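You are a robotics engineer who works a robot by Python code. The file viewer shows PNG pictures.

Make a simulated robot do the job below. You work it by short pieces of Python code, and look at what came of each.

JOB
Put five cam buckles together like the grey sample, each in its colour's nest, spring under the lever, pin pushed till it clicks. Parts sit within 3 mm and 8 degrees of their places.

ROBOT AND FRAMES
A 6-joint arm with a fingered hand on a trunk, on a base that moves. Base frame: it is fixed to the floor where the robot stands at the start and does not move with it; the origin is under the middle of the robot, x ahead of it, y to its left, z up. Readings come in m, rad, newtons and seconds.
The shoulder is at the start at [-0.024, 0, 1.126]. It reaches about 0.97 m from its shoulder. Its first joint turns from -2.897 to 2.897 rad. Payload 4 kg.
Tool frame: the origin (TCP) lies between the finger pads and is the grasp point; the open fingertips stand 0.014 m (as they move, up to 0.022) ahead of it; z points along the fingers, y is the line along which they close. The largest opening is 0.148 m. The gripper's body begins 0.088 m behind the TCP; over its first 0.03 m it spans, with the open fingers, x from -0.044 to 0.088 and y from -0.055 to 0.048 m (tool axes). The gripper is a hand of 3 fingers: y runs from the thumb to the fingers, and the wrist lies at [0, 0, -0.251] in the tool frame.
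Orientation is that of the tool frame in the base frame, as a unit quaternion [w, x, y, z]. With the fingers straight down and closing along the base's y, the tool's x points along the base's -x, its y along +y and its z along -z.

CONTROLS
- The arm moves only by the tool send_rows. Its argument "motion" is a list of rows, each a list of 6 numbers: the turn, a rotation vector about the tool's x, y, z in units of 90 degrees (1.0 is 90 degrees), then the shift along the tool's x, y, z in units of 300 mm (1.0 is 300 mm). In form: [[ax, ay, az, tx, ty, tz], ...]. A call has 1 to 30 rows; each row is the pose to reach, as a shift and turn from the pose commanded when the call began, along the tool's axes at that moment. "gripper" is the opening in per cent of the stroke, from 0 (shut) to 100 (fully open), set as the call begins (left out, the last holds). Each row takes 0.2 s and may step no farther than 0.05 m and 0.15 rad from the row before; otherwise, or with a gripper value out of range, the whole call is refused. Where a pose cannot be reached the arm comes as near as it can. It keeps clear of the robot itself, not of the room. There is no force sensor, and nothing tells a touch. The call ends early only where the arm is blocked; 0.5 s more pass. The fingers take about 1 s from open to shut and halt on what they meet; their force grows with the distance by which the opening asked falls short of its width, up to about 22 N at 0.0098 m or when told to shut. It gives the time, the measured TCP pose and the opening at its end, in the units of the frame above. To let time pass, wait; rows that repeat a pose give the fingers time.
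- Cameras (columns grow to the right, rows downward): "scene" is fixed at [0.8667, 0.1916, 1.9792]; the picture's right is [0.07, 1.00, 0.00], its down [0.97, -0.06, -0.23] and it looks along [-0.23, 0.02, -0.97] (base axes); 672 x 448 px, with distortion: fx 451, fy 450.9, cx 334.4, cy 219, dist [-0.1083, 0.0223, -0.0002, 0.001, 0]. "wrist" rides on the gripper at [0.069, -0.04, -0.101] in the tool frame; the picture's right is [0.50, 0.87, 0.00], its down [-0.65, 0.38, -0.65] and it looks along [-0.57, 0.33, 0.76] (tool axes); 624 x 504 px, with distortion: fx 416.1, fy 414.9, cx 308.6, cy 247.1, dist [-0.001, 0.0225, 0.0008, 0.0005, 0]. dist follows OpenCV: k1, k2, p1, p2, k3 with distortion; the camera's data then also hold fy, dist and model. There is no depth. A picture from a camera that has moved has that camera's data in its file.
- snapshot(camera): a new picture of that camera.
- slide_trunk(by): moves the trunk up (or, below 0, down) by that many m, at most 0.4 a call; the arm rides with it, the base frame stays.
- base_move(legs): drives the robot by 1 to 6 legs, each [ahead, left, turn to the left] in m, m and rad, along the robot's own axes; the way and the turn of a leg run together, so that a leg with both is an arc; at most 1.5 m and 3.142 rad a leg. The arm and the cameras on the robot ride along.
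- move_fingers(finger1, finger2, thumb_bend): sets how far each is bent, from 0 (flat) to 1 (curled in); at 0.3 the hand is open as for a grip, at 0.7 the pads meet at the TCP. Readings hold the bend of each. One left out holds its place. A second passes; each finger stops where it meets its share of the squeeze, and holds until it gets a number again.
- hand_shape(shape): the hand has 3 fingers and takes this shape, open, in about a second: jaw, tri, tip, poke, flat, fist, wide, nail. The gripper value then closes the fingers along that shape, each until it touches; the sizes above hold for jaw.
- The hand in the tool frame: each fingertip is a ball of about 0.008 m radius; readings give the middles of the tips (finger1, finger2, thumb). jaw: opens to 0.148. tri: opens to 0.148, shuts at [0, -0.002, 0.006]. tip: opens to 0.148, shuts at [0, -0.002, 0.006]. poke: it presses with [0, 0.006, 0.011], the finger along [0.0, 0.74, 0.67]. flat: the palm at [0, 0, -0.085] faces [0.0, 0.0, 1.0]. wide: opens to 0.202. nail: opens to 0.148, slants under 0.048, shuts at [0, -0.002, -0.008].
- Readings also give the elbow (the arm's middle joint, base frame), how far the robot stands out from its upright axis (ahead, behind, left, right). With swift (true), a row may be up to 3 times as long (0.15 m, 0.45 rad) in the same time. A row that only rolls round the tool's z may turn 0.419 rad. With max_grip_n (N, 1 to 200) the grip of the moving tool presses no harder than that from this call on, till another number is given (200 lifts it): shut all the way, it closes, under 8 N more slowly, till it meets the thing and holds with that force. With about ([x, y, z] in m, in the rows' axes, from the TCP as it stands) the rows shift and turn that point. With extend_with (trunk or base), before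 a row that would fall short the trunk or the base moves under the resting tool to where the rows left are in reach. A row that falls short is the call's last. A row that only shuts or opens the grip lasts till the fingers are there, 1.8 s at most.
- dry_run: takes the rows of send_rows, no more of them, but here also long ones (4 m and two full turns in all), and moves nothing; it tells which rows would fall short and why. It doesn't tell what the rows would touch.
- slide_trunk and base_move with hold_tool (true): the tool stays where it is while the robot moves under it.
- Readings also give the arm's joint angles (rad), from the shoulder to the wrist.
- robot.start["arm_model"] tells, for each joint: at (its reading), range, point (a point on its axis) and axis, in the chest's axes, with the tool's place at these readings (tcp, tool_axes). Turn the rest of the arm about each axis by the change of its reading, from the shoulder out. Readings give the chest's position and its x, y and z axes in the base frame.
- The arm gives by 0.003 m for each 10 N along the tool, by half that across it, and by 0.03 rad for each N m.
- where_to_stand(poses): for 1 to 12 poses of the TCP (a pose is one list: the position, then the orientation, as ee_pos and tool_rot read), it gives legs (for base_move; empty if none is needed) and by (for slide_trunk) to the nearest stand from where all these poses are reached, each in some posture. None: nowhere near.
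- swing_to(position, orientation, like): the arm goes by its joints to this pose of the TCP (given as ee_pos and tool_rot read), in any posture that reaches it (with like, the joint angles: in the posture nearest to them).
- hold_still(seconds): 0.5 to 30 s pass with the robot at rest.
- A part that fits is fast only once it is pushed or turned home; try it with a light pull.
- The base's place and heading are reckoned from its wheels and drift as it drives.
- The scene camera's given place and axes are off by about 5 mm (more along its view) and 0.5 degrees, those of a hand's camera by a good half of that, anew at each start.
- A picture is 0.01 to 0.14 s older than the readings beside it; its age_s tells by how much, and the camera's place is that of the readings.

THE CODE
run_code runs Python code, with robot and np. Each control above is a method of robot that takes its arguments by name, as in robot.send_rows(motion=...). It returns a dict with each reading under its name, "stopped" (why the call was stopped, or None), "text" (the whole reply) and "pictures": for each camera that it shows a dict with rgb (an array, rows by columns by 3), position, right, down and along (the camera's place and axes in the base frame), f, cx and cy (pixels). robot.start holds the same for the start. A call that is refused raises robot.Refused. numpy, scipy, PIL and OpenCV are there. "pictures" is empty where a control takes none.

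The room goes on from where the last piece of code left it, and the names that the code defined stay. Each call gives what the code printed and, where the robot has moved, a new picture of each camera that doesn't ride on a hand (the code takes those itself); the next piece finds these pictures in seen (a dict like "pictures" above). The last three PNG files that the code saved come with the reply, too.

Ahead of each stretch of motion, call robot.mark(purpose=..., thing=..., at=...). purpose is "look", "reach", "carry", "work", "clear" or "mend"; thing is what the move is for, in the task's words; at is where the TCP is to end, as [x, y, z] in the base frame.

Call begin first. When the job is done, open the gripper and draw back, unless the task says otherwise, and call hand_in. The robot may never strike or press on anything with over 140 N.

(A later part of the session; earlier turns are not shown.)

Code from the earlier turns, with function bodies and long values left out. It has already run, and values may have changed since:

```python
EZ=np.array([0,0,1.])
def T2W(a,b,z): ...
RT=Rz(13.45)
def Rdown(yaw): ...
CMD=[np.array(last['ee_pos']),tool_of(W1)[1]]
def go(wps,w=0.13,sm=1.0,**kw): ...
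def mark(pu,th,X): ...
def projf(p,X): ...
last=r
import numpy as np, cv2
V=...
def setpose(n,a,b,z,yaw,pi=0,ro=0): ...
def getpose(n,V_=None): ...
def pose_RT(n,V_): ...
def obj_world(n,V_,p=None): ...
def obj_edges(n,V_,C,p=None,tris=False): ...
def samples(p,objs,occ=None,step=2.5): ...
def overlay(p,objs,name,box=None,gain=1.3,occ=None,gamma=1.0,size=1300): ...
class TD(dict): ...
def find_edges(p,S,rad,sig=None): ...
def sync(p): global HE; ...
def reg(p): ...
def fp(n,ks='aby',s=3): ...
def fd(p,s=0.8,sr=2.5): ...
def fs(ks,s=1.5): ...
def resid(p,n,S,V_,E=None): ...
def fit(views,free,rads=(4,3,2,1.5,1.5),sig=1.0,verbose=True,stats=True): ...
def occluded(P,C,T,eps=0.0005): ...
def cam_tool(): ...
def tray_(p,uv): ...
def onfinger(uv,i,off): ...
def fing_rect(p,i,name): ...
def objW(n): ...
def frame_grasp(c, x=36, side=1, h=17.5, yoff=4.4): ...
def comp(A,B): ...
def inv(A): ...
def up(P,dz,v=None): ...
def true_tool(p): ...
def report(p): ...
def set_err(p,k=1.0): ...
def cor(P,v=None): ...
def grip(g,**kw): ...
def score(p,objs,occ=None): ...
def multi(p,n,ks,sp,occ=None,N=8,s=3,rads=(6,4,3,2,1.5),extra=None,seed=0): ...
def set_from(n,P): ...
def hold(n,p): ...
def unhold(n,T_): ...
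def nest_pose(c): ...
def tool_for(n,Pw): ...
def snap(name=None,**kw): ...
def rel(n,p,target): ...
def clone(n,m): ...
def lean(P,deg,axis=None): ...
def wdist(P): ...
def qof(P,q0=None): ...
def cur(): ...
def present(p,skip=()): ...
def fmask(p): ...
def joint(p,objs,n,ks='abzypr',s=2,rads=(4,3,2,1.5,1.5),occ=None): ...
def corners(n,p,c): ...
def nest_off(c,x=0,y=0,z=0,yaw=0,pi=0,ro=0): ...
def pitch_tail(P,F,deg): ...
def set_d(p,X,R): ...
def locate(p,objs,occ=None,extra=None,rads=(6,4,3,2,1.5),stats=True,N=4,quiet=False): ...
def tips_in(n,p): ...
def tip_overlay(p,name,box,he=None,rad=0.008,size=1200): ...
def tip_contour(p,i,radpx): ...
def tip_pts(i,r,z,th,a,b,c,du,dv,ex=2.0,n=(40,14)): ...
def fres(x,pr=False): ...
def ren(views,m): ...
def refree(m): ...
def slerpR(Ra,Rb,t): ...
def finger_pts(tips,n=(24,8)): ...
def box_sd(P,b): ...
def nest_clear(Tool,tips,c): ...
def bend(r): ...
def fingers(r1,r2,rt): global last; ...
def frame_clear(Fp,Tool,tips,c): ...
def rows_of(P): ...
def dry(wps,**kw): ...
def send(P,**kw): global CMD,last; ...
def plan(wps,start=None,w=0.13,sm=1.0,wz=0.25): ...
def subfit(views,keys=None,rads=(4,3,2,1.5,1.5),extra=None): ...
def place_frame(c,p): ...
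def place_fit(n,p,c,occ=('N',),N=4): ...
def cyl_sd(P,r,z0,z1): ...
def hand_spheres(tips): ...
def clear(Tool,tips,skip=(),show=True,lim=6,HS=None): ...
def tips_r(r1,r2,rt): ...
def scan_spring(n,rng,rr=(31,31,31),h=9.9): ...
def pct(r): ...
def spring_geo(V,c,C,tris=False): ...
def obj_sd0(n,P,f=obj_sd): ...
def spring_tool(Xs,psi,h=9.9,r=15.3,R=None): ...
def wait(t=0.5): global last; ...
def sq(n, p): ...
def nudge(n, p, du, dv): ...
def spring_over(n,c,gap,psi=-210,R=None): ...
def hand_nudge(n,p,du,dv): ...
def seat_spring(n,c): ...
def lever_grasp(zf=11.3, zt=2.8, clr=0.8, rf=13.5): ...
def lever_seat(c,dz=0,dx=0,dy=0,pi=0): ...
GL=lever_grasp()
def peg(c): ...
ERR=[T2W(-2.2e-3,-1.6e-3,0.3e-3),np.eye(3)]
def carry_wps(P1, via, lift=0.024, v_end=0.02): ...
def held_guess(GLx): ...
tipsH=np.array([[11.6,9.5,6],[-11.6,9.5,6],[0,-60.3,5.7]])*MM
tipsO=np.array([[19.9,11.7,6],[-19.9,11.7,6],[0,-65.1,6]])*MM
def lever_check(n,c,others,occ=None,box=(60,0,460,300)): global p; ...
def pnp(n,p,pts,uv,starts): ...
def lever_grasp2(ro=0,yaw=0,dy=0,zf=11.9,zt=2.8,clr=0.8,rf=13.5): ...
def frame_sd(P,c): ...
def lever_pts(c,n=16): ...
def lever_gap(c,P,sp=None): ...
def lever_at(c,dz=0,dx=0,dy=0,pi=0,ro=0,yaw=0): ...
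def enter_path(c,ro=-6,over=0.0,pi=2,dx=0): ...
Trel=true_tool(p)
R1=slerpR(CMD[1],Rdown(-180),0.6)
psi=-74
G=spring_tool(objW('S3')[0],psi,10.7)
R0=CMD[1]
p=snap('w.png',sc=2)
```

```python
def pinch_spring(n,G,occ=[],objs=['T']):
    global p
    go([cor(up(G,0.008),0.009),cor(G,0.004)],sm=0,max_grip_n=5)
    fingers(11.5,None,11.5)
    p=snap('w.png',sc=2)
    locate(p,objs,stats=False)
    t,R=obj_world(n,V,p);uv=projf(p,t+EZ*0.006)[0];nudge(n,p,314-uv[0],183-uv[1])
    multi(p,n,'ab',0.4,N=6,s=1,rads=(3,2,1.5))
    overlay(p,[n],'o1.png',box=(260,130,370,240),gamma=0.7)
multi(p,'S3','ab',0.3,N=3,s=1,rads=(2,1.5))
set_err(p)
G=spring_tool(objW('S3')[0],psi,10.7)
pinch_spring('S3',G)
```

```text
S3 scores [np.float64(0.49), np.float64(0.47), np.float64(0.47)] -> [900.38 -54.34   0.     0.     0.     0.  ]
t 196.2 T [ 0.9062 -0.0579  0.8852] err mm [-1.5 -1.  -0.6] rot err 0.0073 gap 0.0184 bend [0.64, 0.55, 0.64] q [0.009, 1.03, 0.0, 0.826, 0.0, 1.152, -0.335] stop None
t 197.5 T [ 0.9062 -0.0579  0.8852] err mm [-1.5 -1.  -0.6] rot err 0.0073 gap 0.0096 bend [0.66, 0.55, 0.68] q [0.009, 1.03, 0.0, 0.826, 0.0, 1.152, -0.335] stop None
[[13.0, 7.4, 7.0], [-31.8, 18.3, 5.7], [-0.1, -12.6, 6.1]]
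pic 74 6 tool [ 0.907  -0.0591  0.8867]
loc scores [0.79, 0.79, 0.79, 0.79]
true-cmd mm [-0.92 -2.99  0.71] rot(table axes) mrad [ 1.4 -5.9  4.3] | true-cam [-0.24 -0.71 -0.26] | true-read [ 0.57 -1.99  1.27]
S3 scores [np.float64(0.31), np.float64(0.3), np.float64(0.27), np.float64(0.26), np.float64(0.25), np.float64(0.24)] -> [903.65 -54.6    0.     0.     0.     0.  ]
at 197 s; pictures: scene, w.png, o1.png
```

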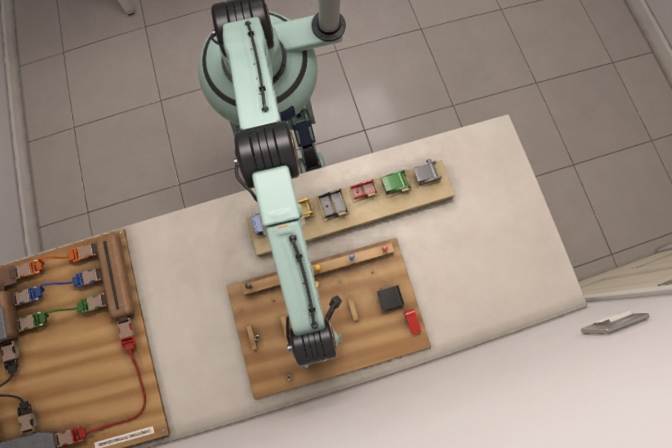

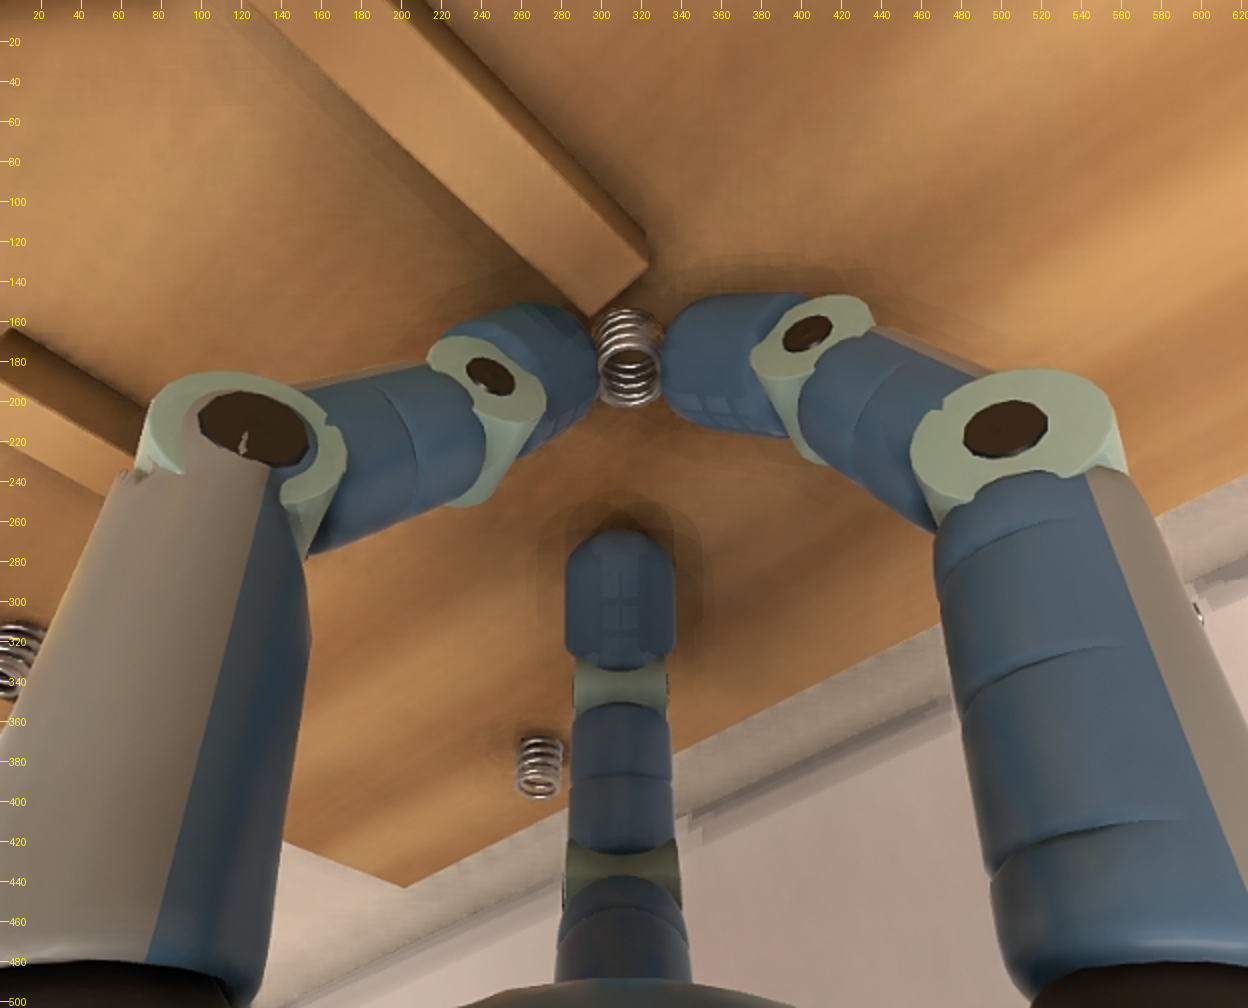

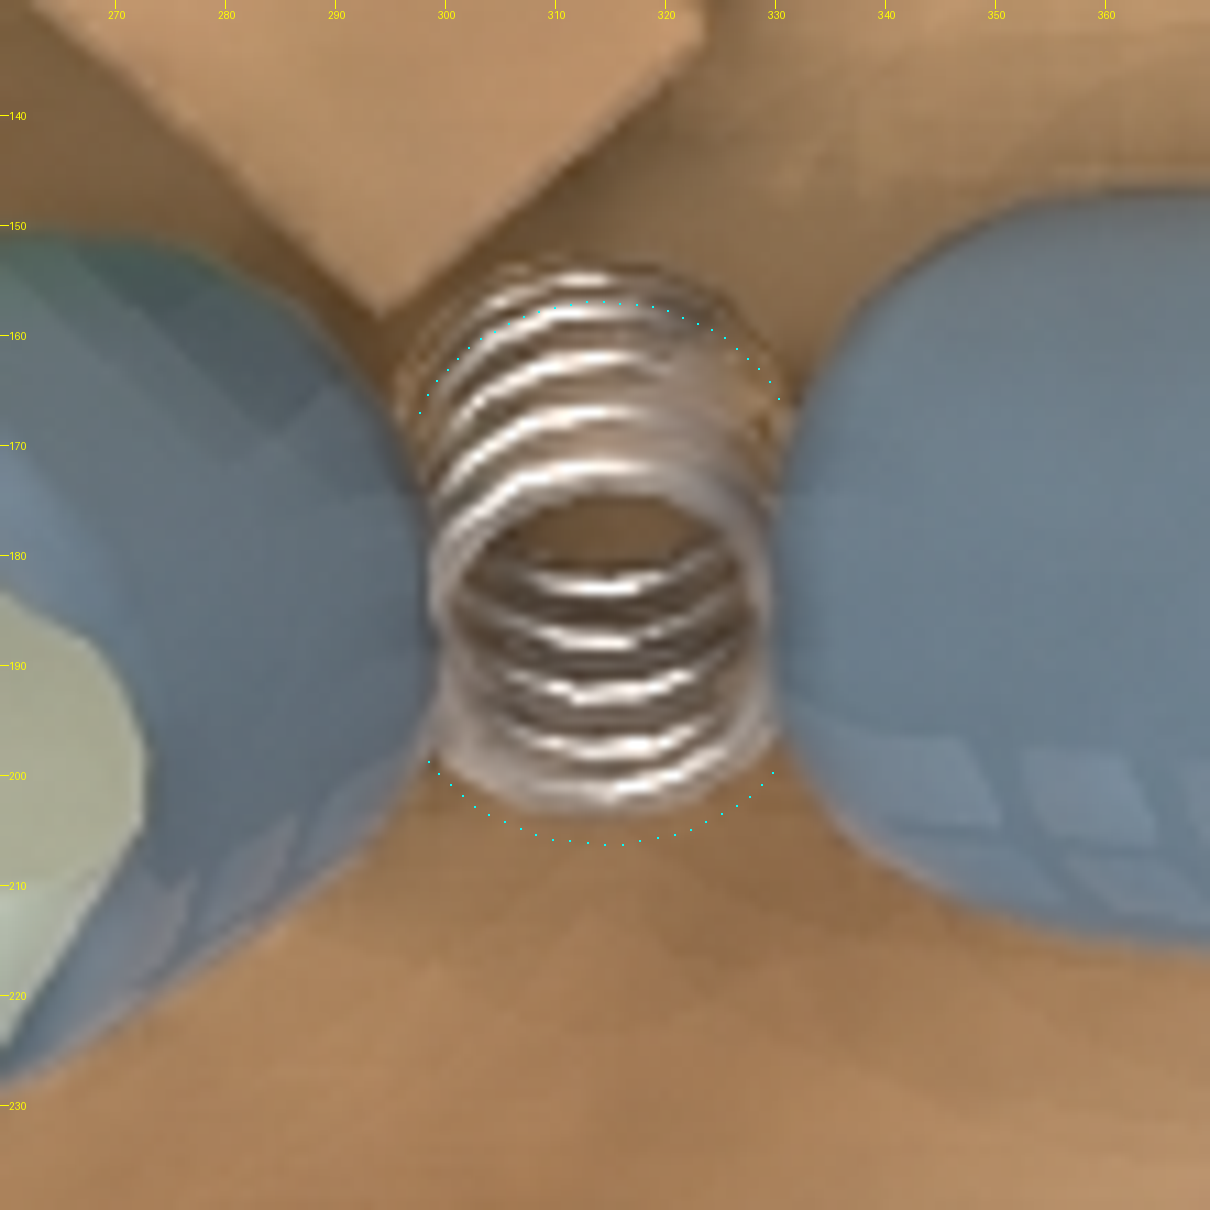

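```python
nudge('S3',p,-0.3,-3.2)
hold('S3',p);print(getpose('S3').round(2))
ERR[0],ERR[1]=[T2W(-1.6e-3,-0.8e-3,-0.6e-3),np.eye(3)]
S=cor(spring_over('S3','k',11))
clear(spring_over('S3','k',3),np.array(last['fingertips']))
mark('carry','spring',spring_over('S3','k',3)[0])
go(carry_wps(S,[T2W(0.85,-0.03,0.955),T2W(0.72,0.025,0.966),S[0]+EZ*0.028+T2W(0.01,-0.003,0)],v_end=0.012),w=0.14)
def spring_check(n,c,others):
    global p
    p=snap('w.png',sc=2)
    locate(p,['F'+c,'N']+others,[n],extra=fp('F'+c,'aby',0.7))
    rel(n,p,(peg(c),RT));print('peg px',projf(p,peg(c)).round(1))
    overlay(p,['F'+c,n],'o1.png',box=(250,110,380,240),gamma=0.55)
spring_check('S3','k',['Fr','Fy'])
```

```text
[  6.89  -2.29  17.1  106.13  -0.2  179.94]
[(1.2, 'Fk', 'th'), (2.4, 'N', 'f1'), (4.0, 'Fk', 'f1'), (5.6, 'Fy', 'f1')]
t 202.9 T [0.5983 0.0539 0.923 ] err mm [-1.3 -0.9 -0.4] rot err 0.0066 gap 0.0089 bend [0.64, 0.55, 0.68] q [-0.248, 0.284, 0.0, 2.213, -0.073, 0.517, 2.356] stop None
pic 75 6 tool [0.5965 0.0537 0.924 ]
75:Fk n382 in0.74 r0.39; 75:N n947 in0.72 r0.38; 75:Fr n198 in0.64 r0.44; 75:Fy n185 in0.92 r0.27;
Fk a=605.48(0.03) b=68.13(0.05) y=90.98(0.09)
d75 0=1.30(0.03) 1=0.44(0.04) 2=-0.74(0.04) 3=3.02(0.74) 4=-3.20(0.95) 5=1.61(0.35)
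loc scores [0.63, 0.63, 0.61, 0.45]
true-cmd mm [-1.76 -1.03 -0.21] rot(table axes) mrad [-1.  -1.9  0.5] | true-cam [ 1.36  0.13 -0.74] | true-read [-0.45 -0.09  0.22]
S3 vs place: xyz mm [-0.71  0.21 11.41] yaw,pitch,roll [-136.1     0.23    0.06]
peg px [[314.  149.8]]
at 203 s; pictures: scene, w.png, o1.png
```

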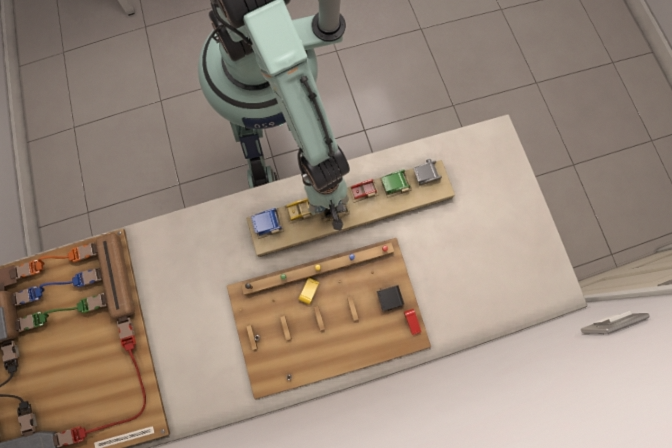

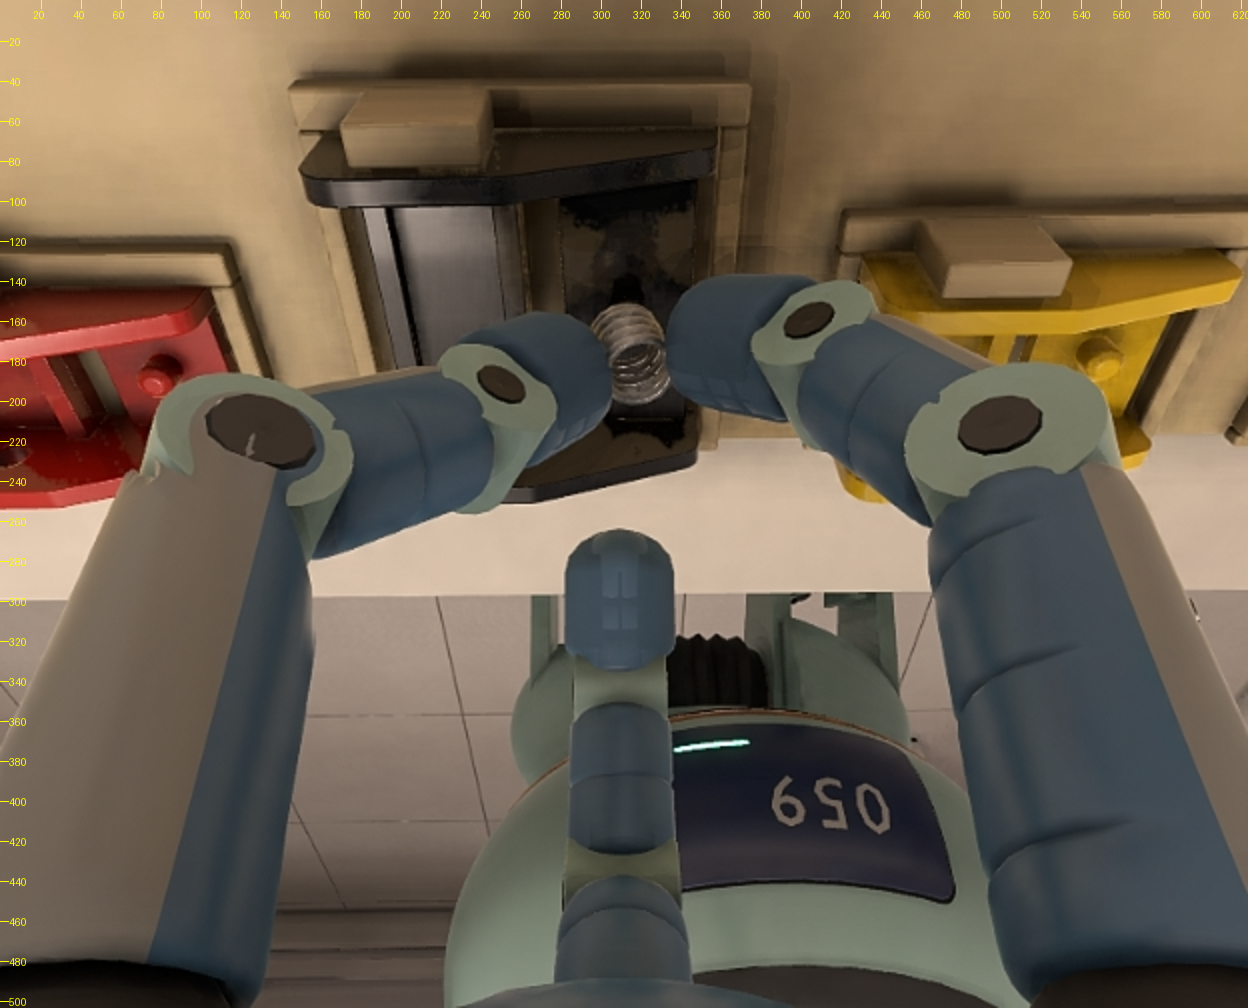

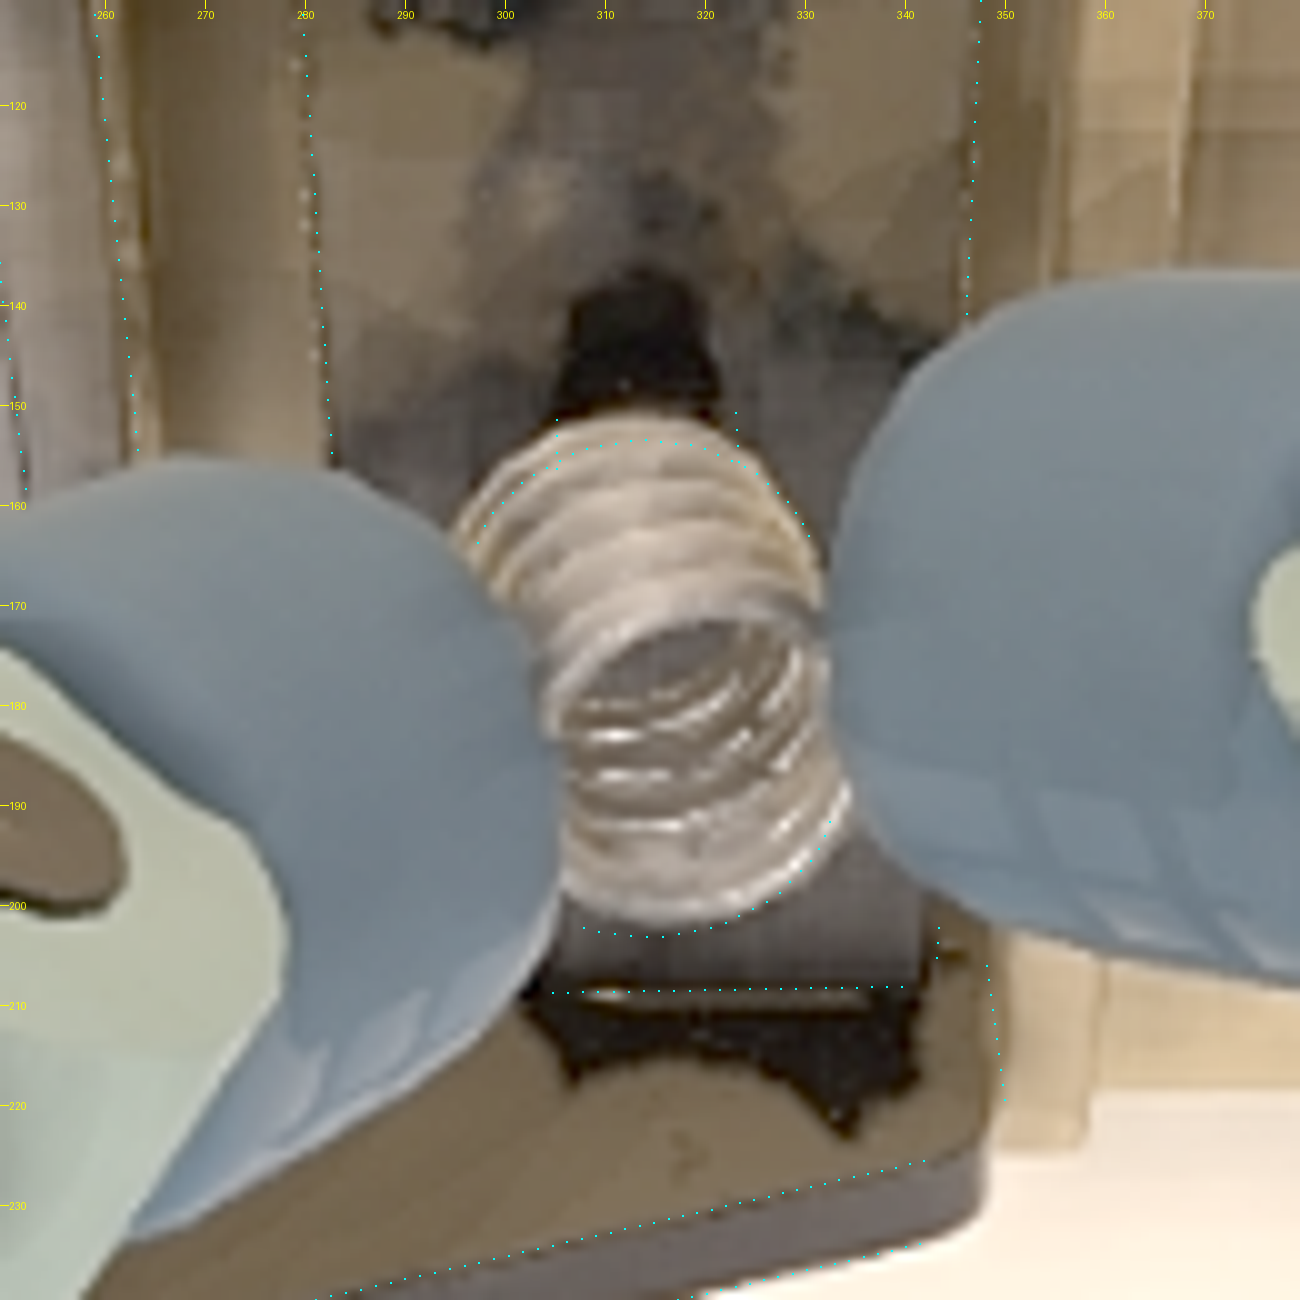

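```python
hand_nudge('S3',p,0.2,-2.3)
rel('S3',p,(peg('k'),RT))
set_err(p)
go([cor(spring_over('S3','k',8.5),0.002),cor(spring_over('S3','k',2.6),0.003)],sm=0)
spring_check('S3','k',['Fr','Fy'])
```

```text
S3 vs place: xyz mm [ 0.14  0.15 11.41] yaw,pitch,roll [-136.1     0.23    0.06]
t 204.0 T [0.5985 0.0536 0.9135] err mm [-1.1 -1.1 -1.1] rot err 0.0054 gap 0.0089 bend [0.64, 0.55, 0.68] q [-0.246, 0.307, 0.0, 2.215, -0.075, 0.492, 2.358] stop None
pic 76 6 tool [0.599  0.0528 0.9131]
76:Fk n405 in0.85 r0.35; 76:N n918 in0.65 r0.42; 76:Fr n157 in0.69 r0.42; 76:Fy n153 in0.94 r0.27;
Fk a=605.43(0.03) b=68.27(0.05) y=90.95(0.08)
d76 0=-0.92(0.02) 1=0.82(0.03) 2=0.85(0.04) 3=2.33(0.71) 4=-1.78(0.88) 5=0.99(0.36)
loc scores [0.6, 0.6, 0.6, 0.54]
true-cmd mm [-1.29 -0.91 -0.64] rot(table axes) mrad [-2.  -4.7  1.2] | true-cam [-0.71  1.01  0.85] | true-read [-0.22  0.21  0.49]
S3 vs place: xyz mm [ 0.58 -0.02  2.19] yaw,pitch,roll [-136.09    0.28    0.09]
peg px [[313.9 164.4]]
at 204 s; pictures: scene, w.png, o1.png
```

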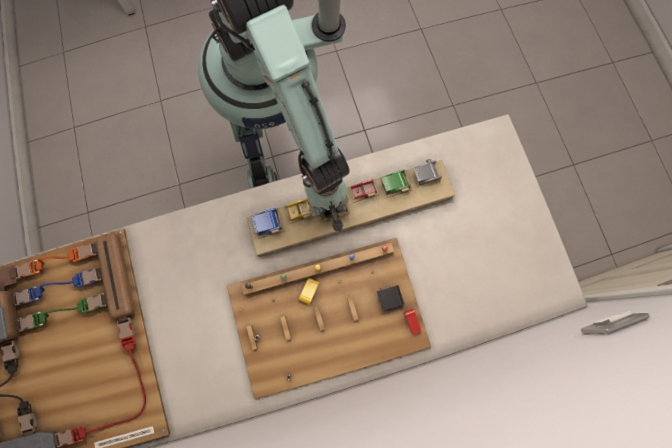

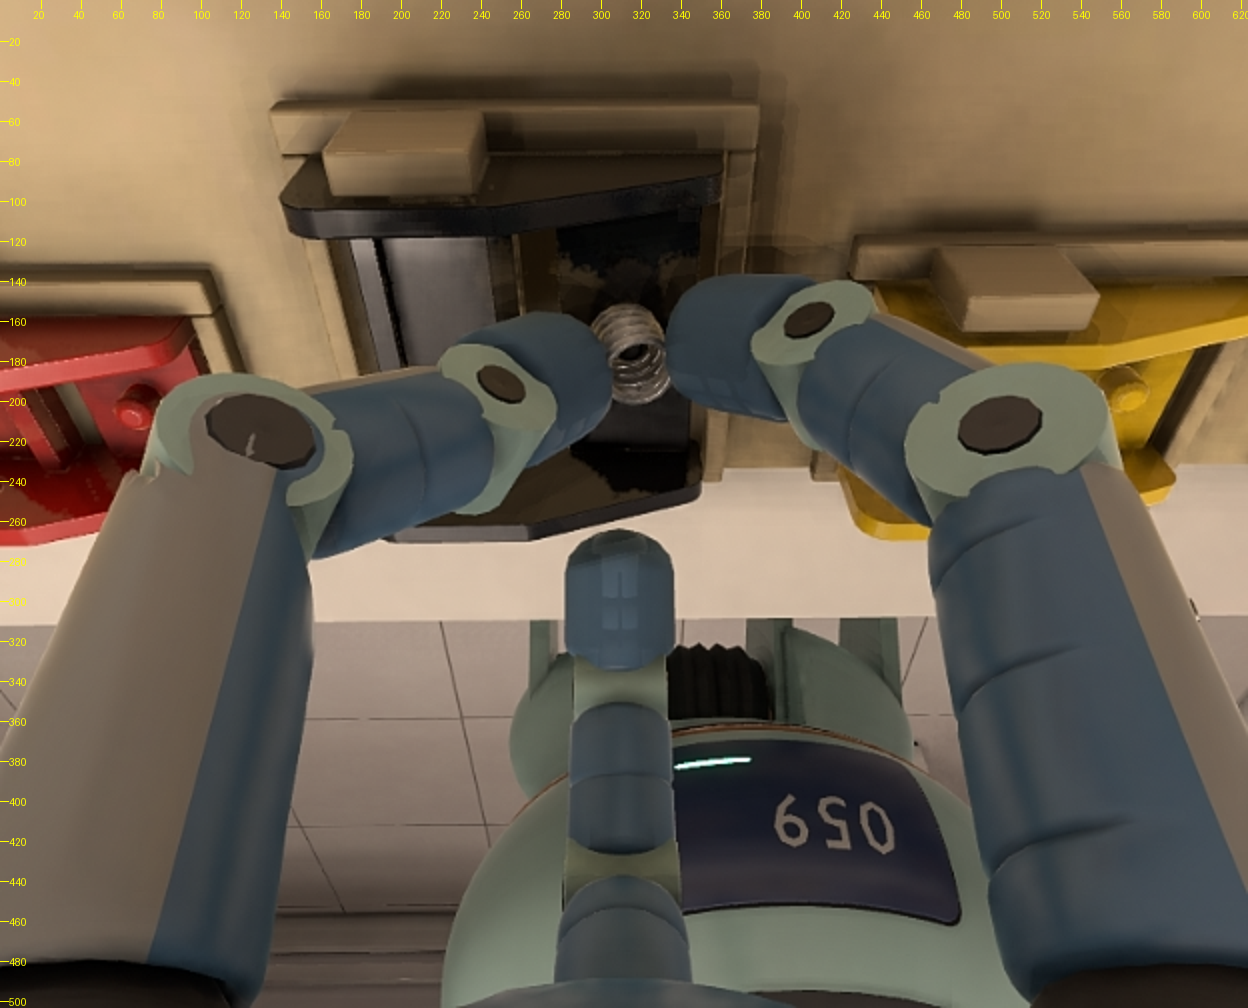

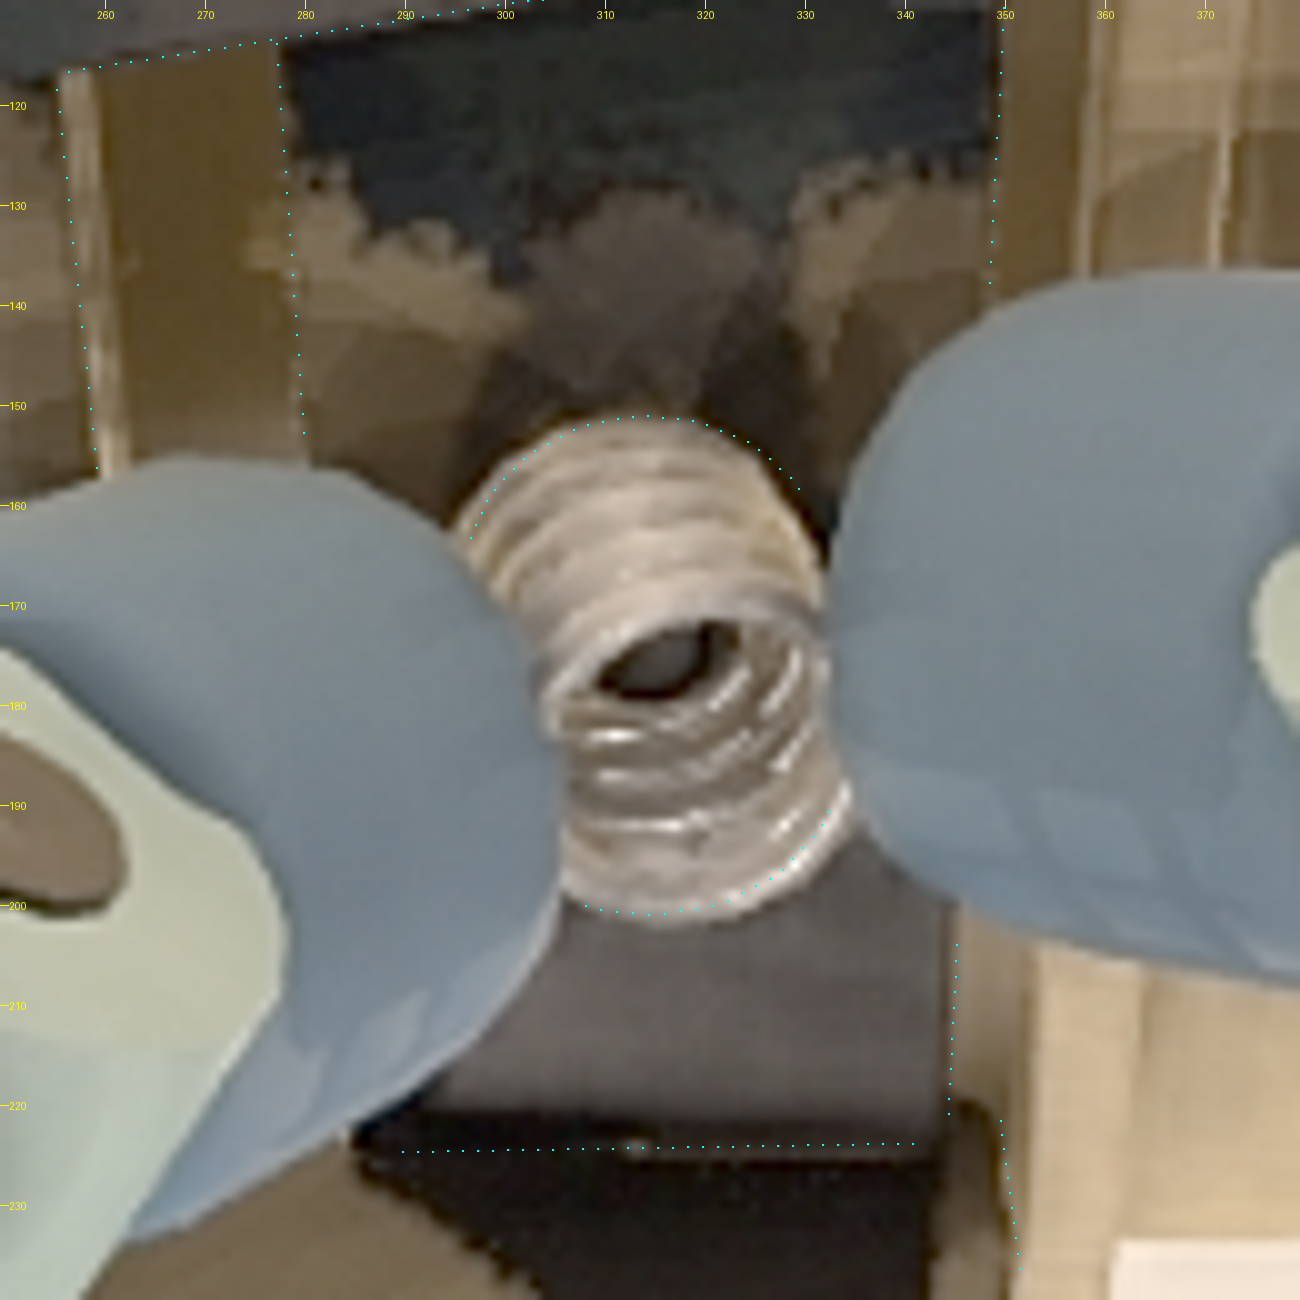

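```python
def release_spring(n,c,others):
    global p
    mark('clear','spring',CMD[0]+EZ*0.03)
    fingers(19,None,17.5)
    go([up(CMD,0.010,0.005),up(CMD,0.030,0.012)],sm=0,max_grip_n=30)
    seat_spring(n,c)
    p=snap('w.png',sc=2)
    locate(p,['F'+c,'N']+others,[n],extra=fp('F'+c,'aby',0.7),stats=False)
    overlay(p,['F'+c,n],'o2.png',box=(240,70,390,210),gamma=0.6)
release_spring('S3','k',['Fr','Fy'])
G=comp(objW('Lk'),GL)
print(qof(G),wdist(G))
clear(G,tips_r(13.5,13.5,71.4),())
for pi in (0,2,4):
    T_=comp(lever_seat('k',0.5,pi=pi),held_guess(GL));clear(T_,tipsH,('Lk',));clear(T_,tipsO,('Lk',))
```

```text
t 205.3 T [0.5985 0.0536 0.9137] err mm [-1.1 -1.1 -0.9] rot err 0.0064 gap 0.0189 bend [0.63, 0.55, 0.64] q [-0.246, 0.307, 0.0, 2.215, -0.075, 0.492, 2.358] stop None
[[18.5, 9.6, 6.8], [-31.8, 18.3, 5.7], [0.2, -19.3, 4.5]]
t 206.6 T [0.5989 0.054  0.943 ] err mm [-0.7 -0.7 -1.6] rot err 0.0064 gap 0.0183 bend [0.64, 0.55, 0.63] q [-0.25, 0.237, 0.0, 2.203, -0.066, 0.574, 2.349] stop None
pic 77 6 tool [0.598  0.0536 0.9444]
loc scores [0.71, 0.71, 0.71, 0.71]
true-cmd mm [-1.38 -1.07 -0.3 ] rot(table axes) mrad [-1.3 -5.6  1.7] | true-cam [ 0.2  -0.03 -0.01] | true-read [-0.71 -0.37  1.34]
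(array([-0.27,  0.93,  0.  ,  1.02, -0.15,  1.09,  1.88]), np.float64(0.0)) 0.666
[(0.8, 'Lk', 'f2'), (0.8, 'Lk', 'f1'), (3.6, 'Lk', 'th'), (5.1, 'T', 'th')]
[(3.4, 'Fk', 'th'), (4.6, 'Fy', 'f1'), (6.0, 'Fy', 'f2')]
[(2.1, 'Fy', 'f2'), (4.7, 'Fk', 'th'), (5.8, 'N', 'th')]
[(3.0, 'Fk', 'th'), (5.7, 'N', 'th'), (5.8, 'Fy', 'f1')]
[(3.6, 'Fy', 'f2'), (4.2, 'Fk', 'th'), (5.1, 'N', 'th')]
[(2.5, 'Fk', 'th'), (5.1, 'N', 'th')]
[(3.8, 'Fk', 'th'), (4.4, 'N', 'th'), (5.0, 'Fy', 'f2')]
at 207 s; pictures: scene, w.png, o2.png
```

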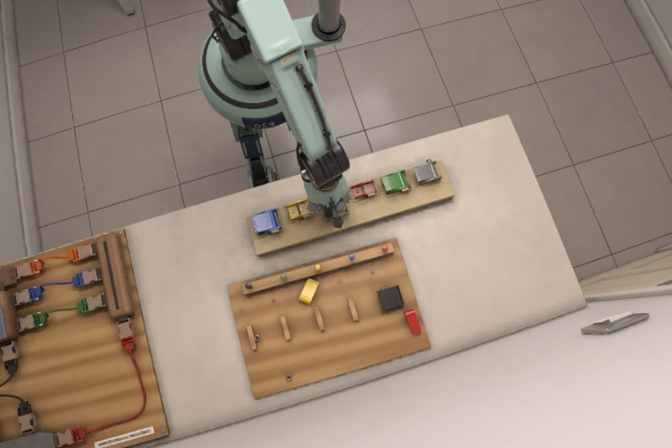

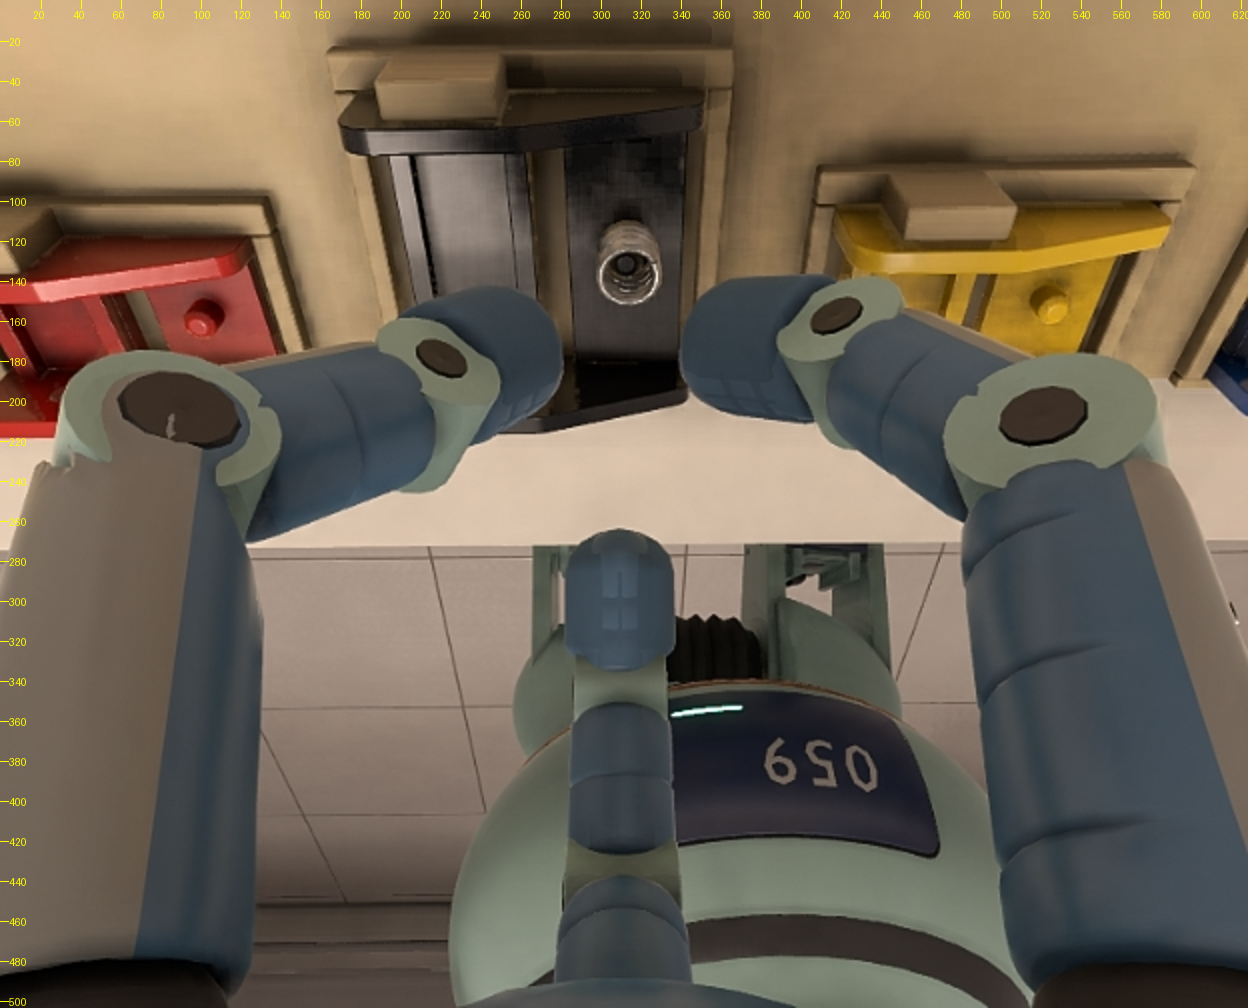

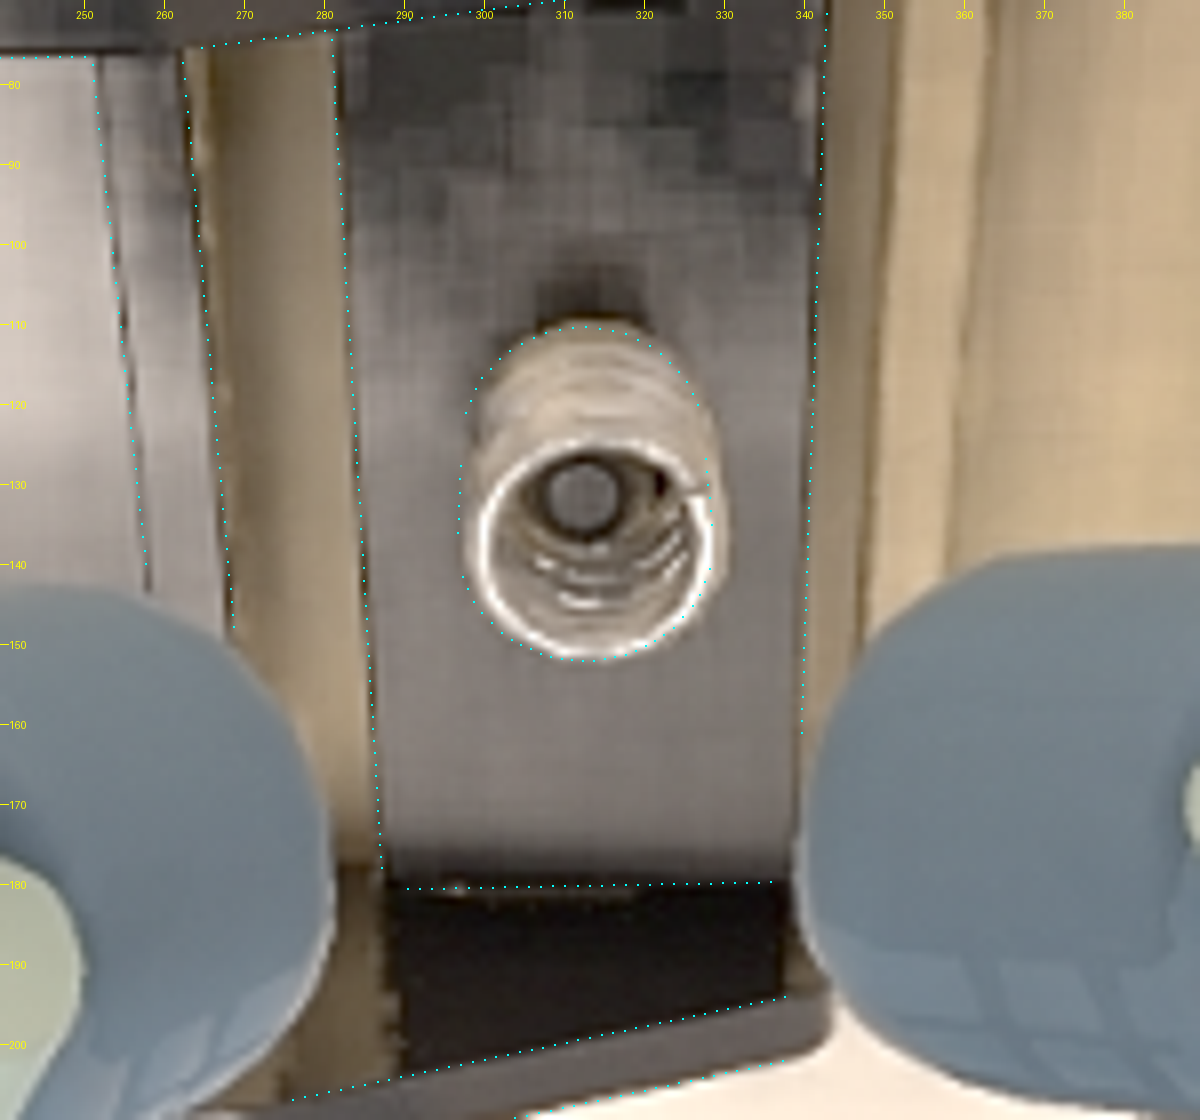

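```python
ERR[0],ERR[1]=[T2W(-1.5e-3,-2.2e-3,0.8e-3),np.eye(3)]
G=comp(objW('Lk'),GL)
mark('reach','black lever',G[0])
fingers(13.5,13.5,68)
R0=CMD[1]
go([(T2W(0.68,0.07,0.970),slerpR(R0,G[1],0.3)),(T2W(0.80,0.095,0.966),slerpR(R0,G[1],0.8)),cor(up(G,0.024),0.025)])
p=snap('w.png',sc=2)
locate(p,['T','Lk','Pb','Py'])
overlay(p,['T','Lk','Lr','Pb','Py'],'o1.png',box=(0,0,624,504),gamma=0.7)
```

```text
t 207.5 T [0.5988 0.0539 0.9431] err mm [-0.8 -0.8 -1.5] rot err 0.0064 gap 0.061 bend [0.67, 0.66, 0.43] q [-0.25, 0.236, 0.0, 2.203, -0.066, 0.576, 2.349] stop None
[[12.0, 7.4, 5.8], [-14.0, 8.3, 6.3], [0.8, -68.9, 6.5]]
t 210.2 T [0.8655 0.1028 0.9169] err mm [-1.5 -2.2 -0.3] rot err 0.0057 gap 0.0631 bend [0.67, 0.67, 0.39] q [-0.276, 0.904, 0.0, 1.007, -0.147, 1.133, 1.88] stop None
pic 78 6 tool [0.8653 0.1032 0.9174]
78:T n354 in0.87 r0.27; 78:Lk n308 in0.74 r0.36; 78:Pb n72 in0.74 r0.44; 78:Py n45 in0.78 r0.34;
d78 0=0.27(0.04) 1=0.09(0.03) 2=-0.21(0.07) 3=0.65(0.49) 4=0.07(0.66) 5=-1.30(0.41)
loc scores [0.68, 0.68, 0.68, 0.68]
true-cmd mm [-1.38 -1.78  0.02] rot(table axes) mrad [ 2.3 -1.4 -2. ] | true-cam [ 0.29  0.03 -0.21] | true-read [0.12 0.39 0.29]
at 210 s; pictures: scene, w.png, o1.png
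```

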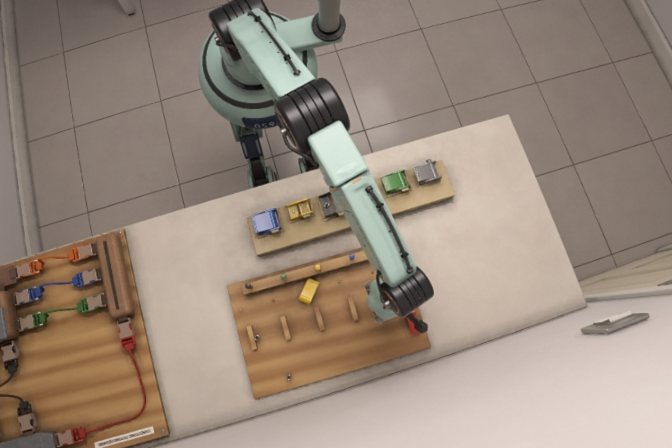

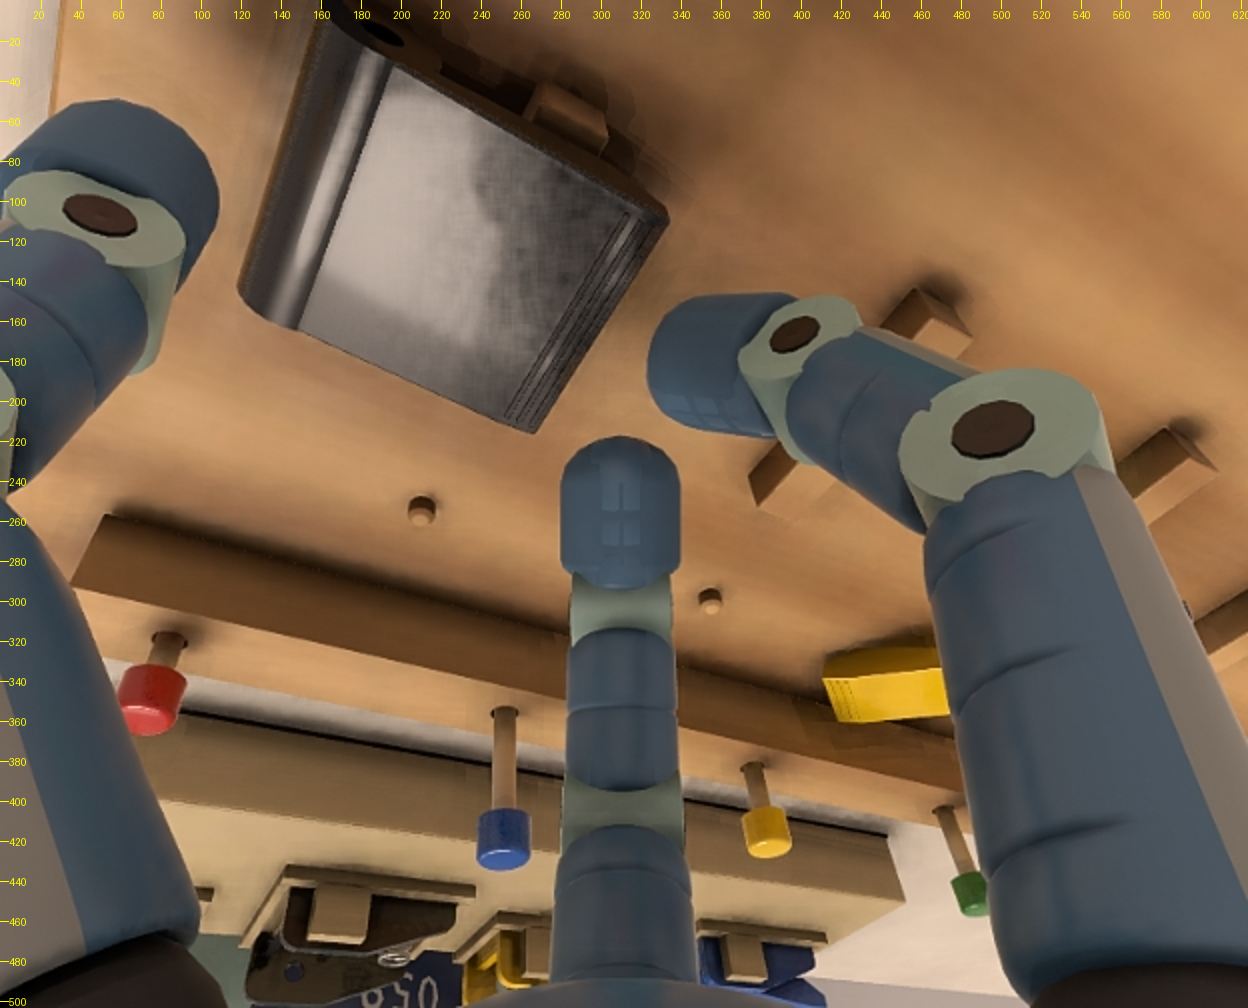

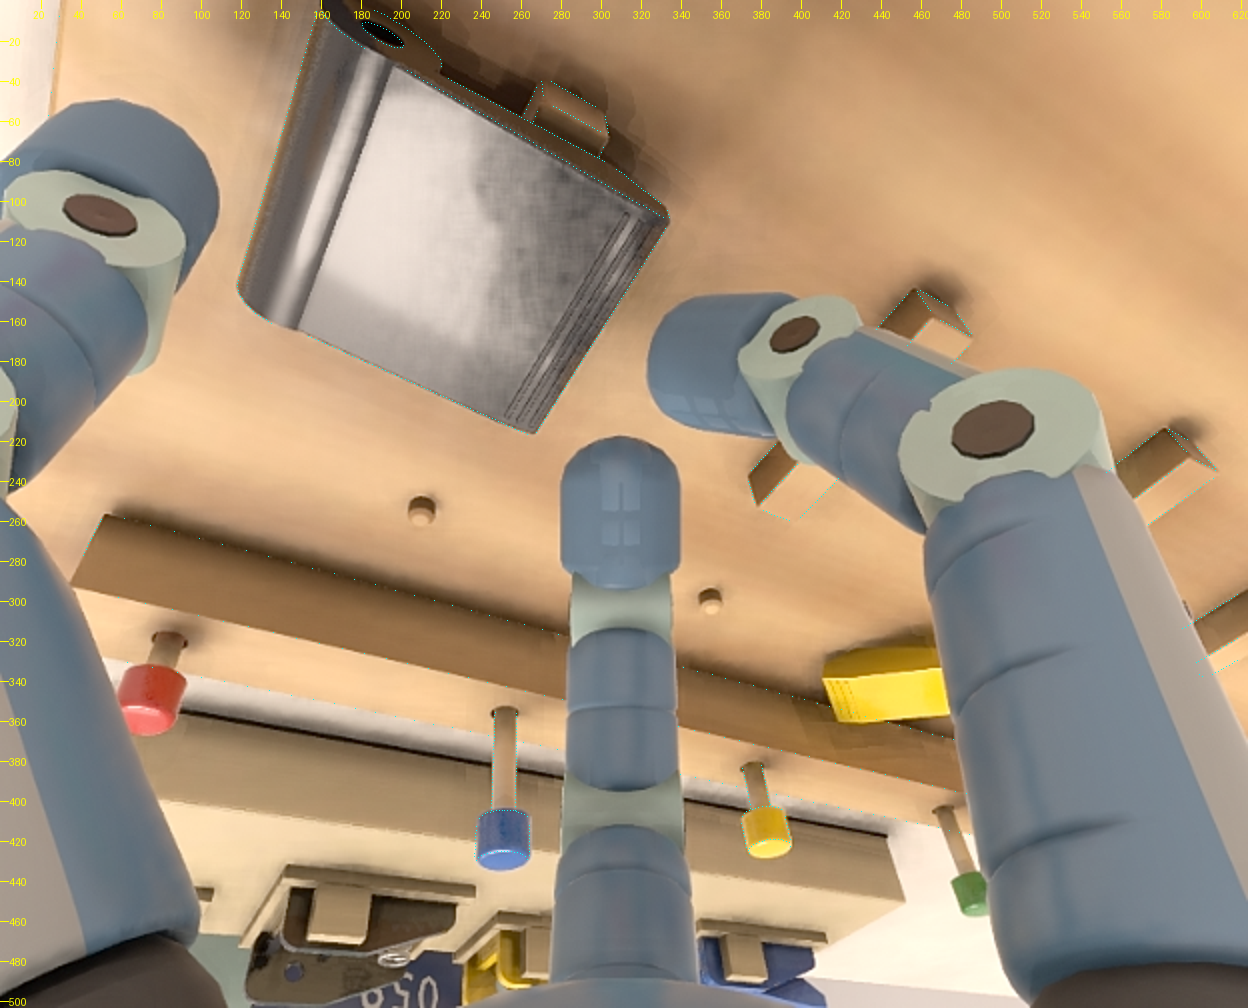

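```python
multi(p,'Lk','aby',0.3,N=2,s=1,rads=(2,1.5))
set_err(p)
G=comp(objW('Lk'),GL)
clear(G,np.array(last['fingertips']))
go([cor(up(G,0.010),0.008),cor(G,0.004)],sm=0,max_grip_n=8)
fingers(None,None,54)
p=snap('w.png',sc=2)
locate(p,['T','Pb','Py'],['Lk'],stats=False)
V['Lk.b']-=3.5
multi(p,'Lk','abzypr',[.5,1.2,.3,.5,.5,.3],N=6,s=[2,3,.7,2,2,1],rads=(5,4,3,2,1.5))
overlay(p,['T','Lk'],'o1.png',box=(60,0,420,340),gamma=0.6);print(tips_in('Lk',p))
```

```text
Lk scores [np.float64(0.7), np.float64(0.68)] -> [866.13 153.19   8.93  89.22  -0.91   0.  ]
[(1.4, 'Lk', 'f1'), (1.5, 'Lk', 'f2'), (2.0, 'Lk', 'th'), (5.9, 'T', 'th')]
t 211.4 T [0.8674 0.1041 0.8933] err mm [ 0.6 -0.5 -0.6] rot err 0.0059 gap 0.0658 bend [0.67, 0.67, 0.37] q [-0.276, 0.935, 0.0, 1.014, -0.148, 1.094, 1.885] stop None
t 212.7 T [0.8674 0.1043 0.8938] err mm [ 0.5 -0.2 -0.1] rot err 0.0062 gap 0.0545 bend [0.66, 0.66, 0.44] q [-0.276, 0.934, 0.0, 1.014, -0.148, 1.094, 1.883] stop None
[[11.2, 8.3, 5.8], [-11.5, 8.9, 5.9], [0.0, -60.0, 6.8]]
pic 79 6 tool [0.8655 0.1036 0.8948]
loc scores [0.67, 0.66, 0.66, 0.66]
true-cmd mm [-0.83 -1.34  0.24] rot(table axes) mrad [ 5.6 -3.7 -2.7] | true-cam [ 0.46 -0.38 -0.62] | true-read [-1.36 -1.09  0.39]
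Lk scores [np.float64(0.51), np.float64(0.47), np.float64(0.43), np.float64(0.43), np.float64(0.41), np.float64(0.4)] -> [866.39 149.54   8.21  88.67   0.18   0.7 ]
[[-55.1 -11.8  11.7]
 [-55.9  10.9  11.3]
 [ 12.7  -0.1   4.1]]
at 213 s; pictures: scene, w.png, o1.png
```

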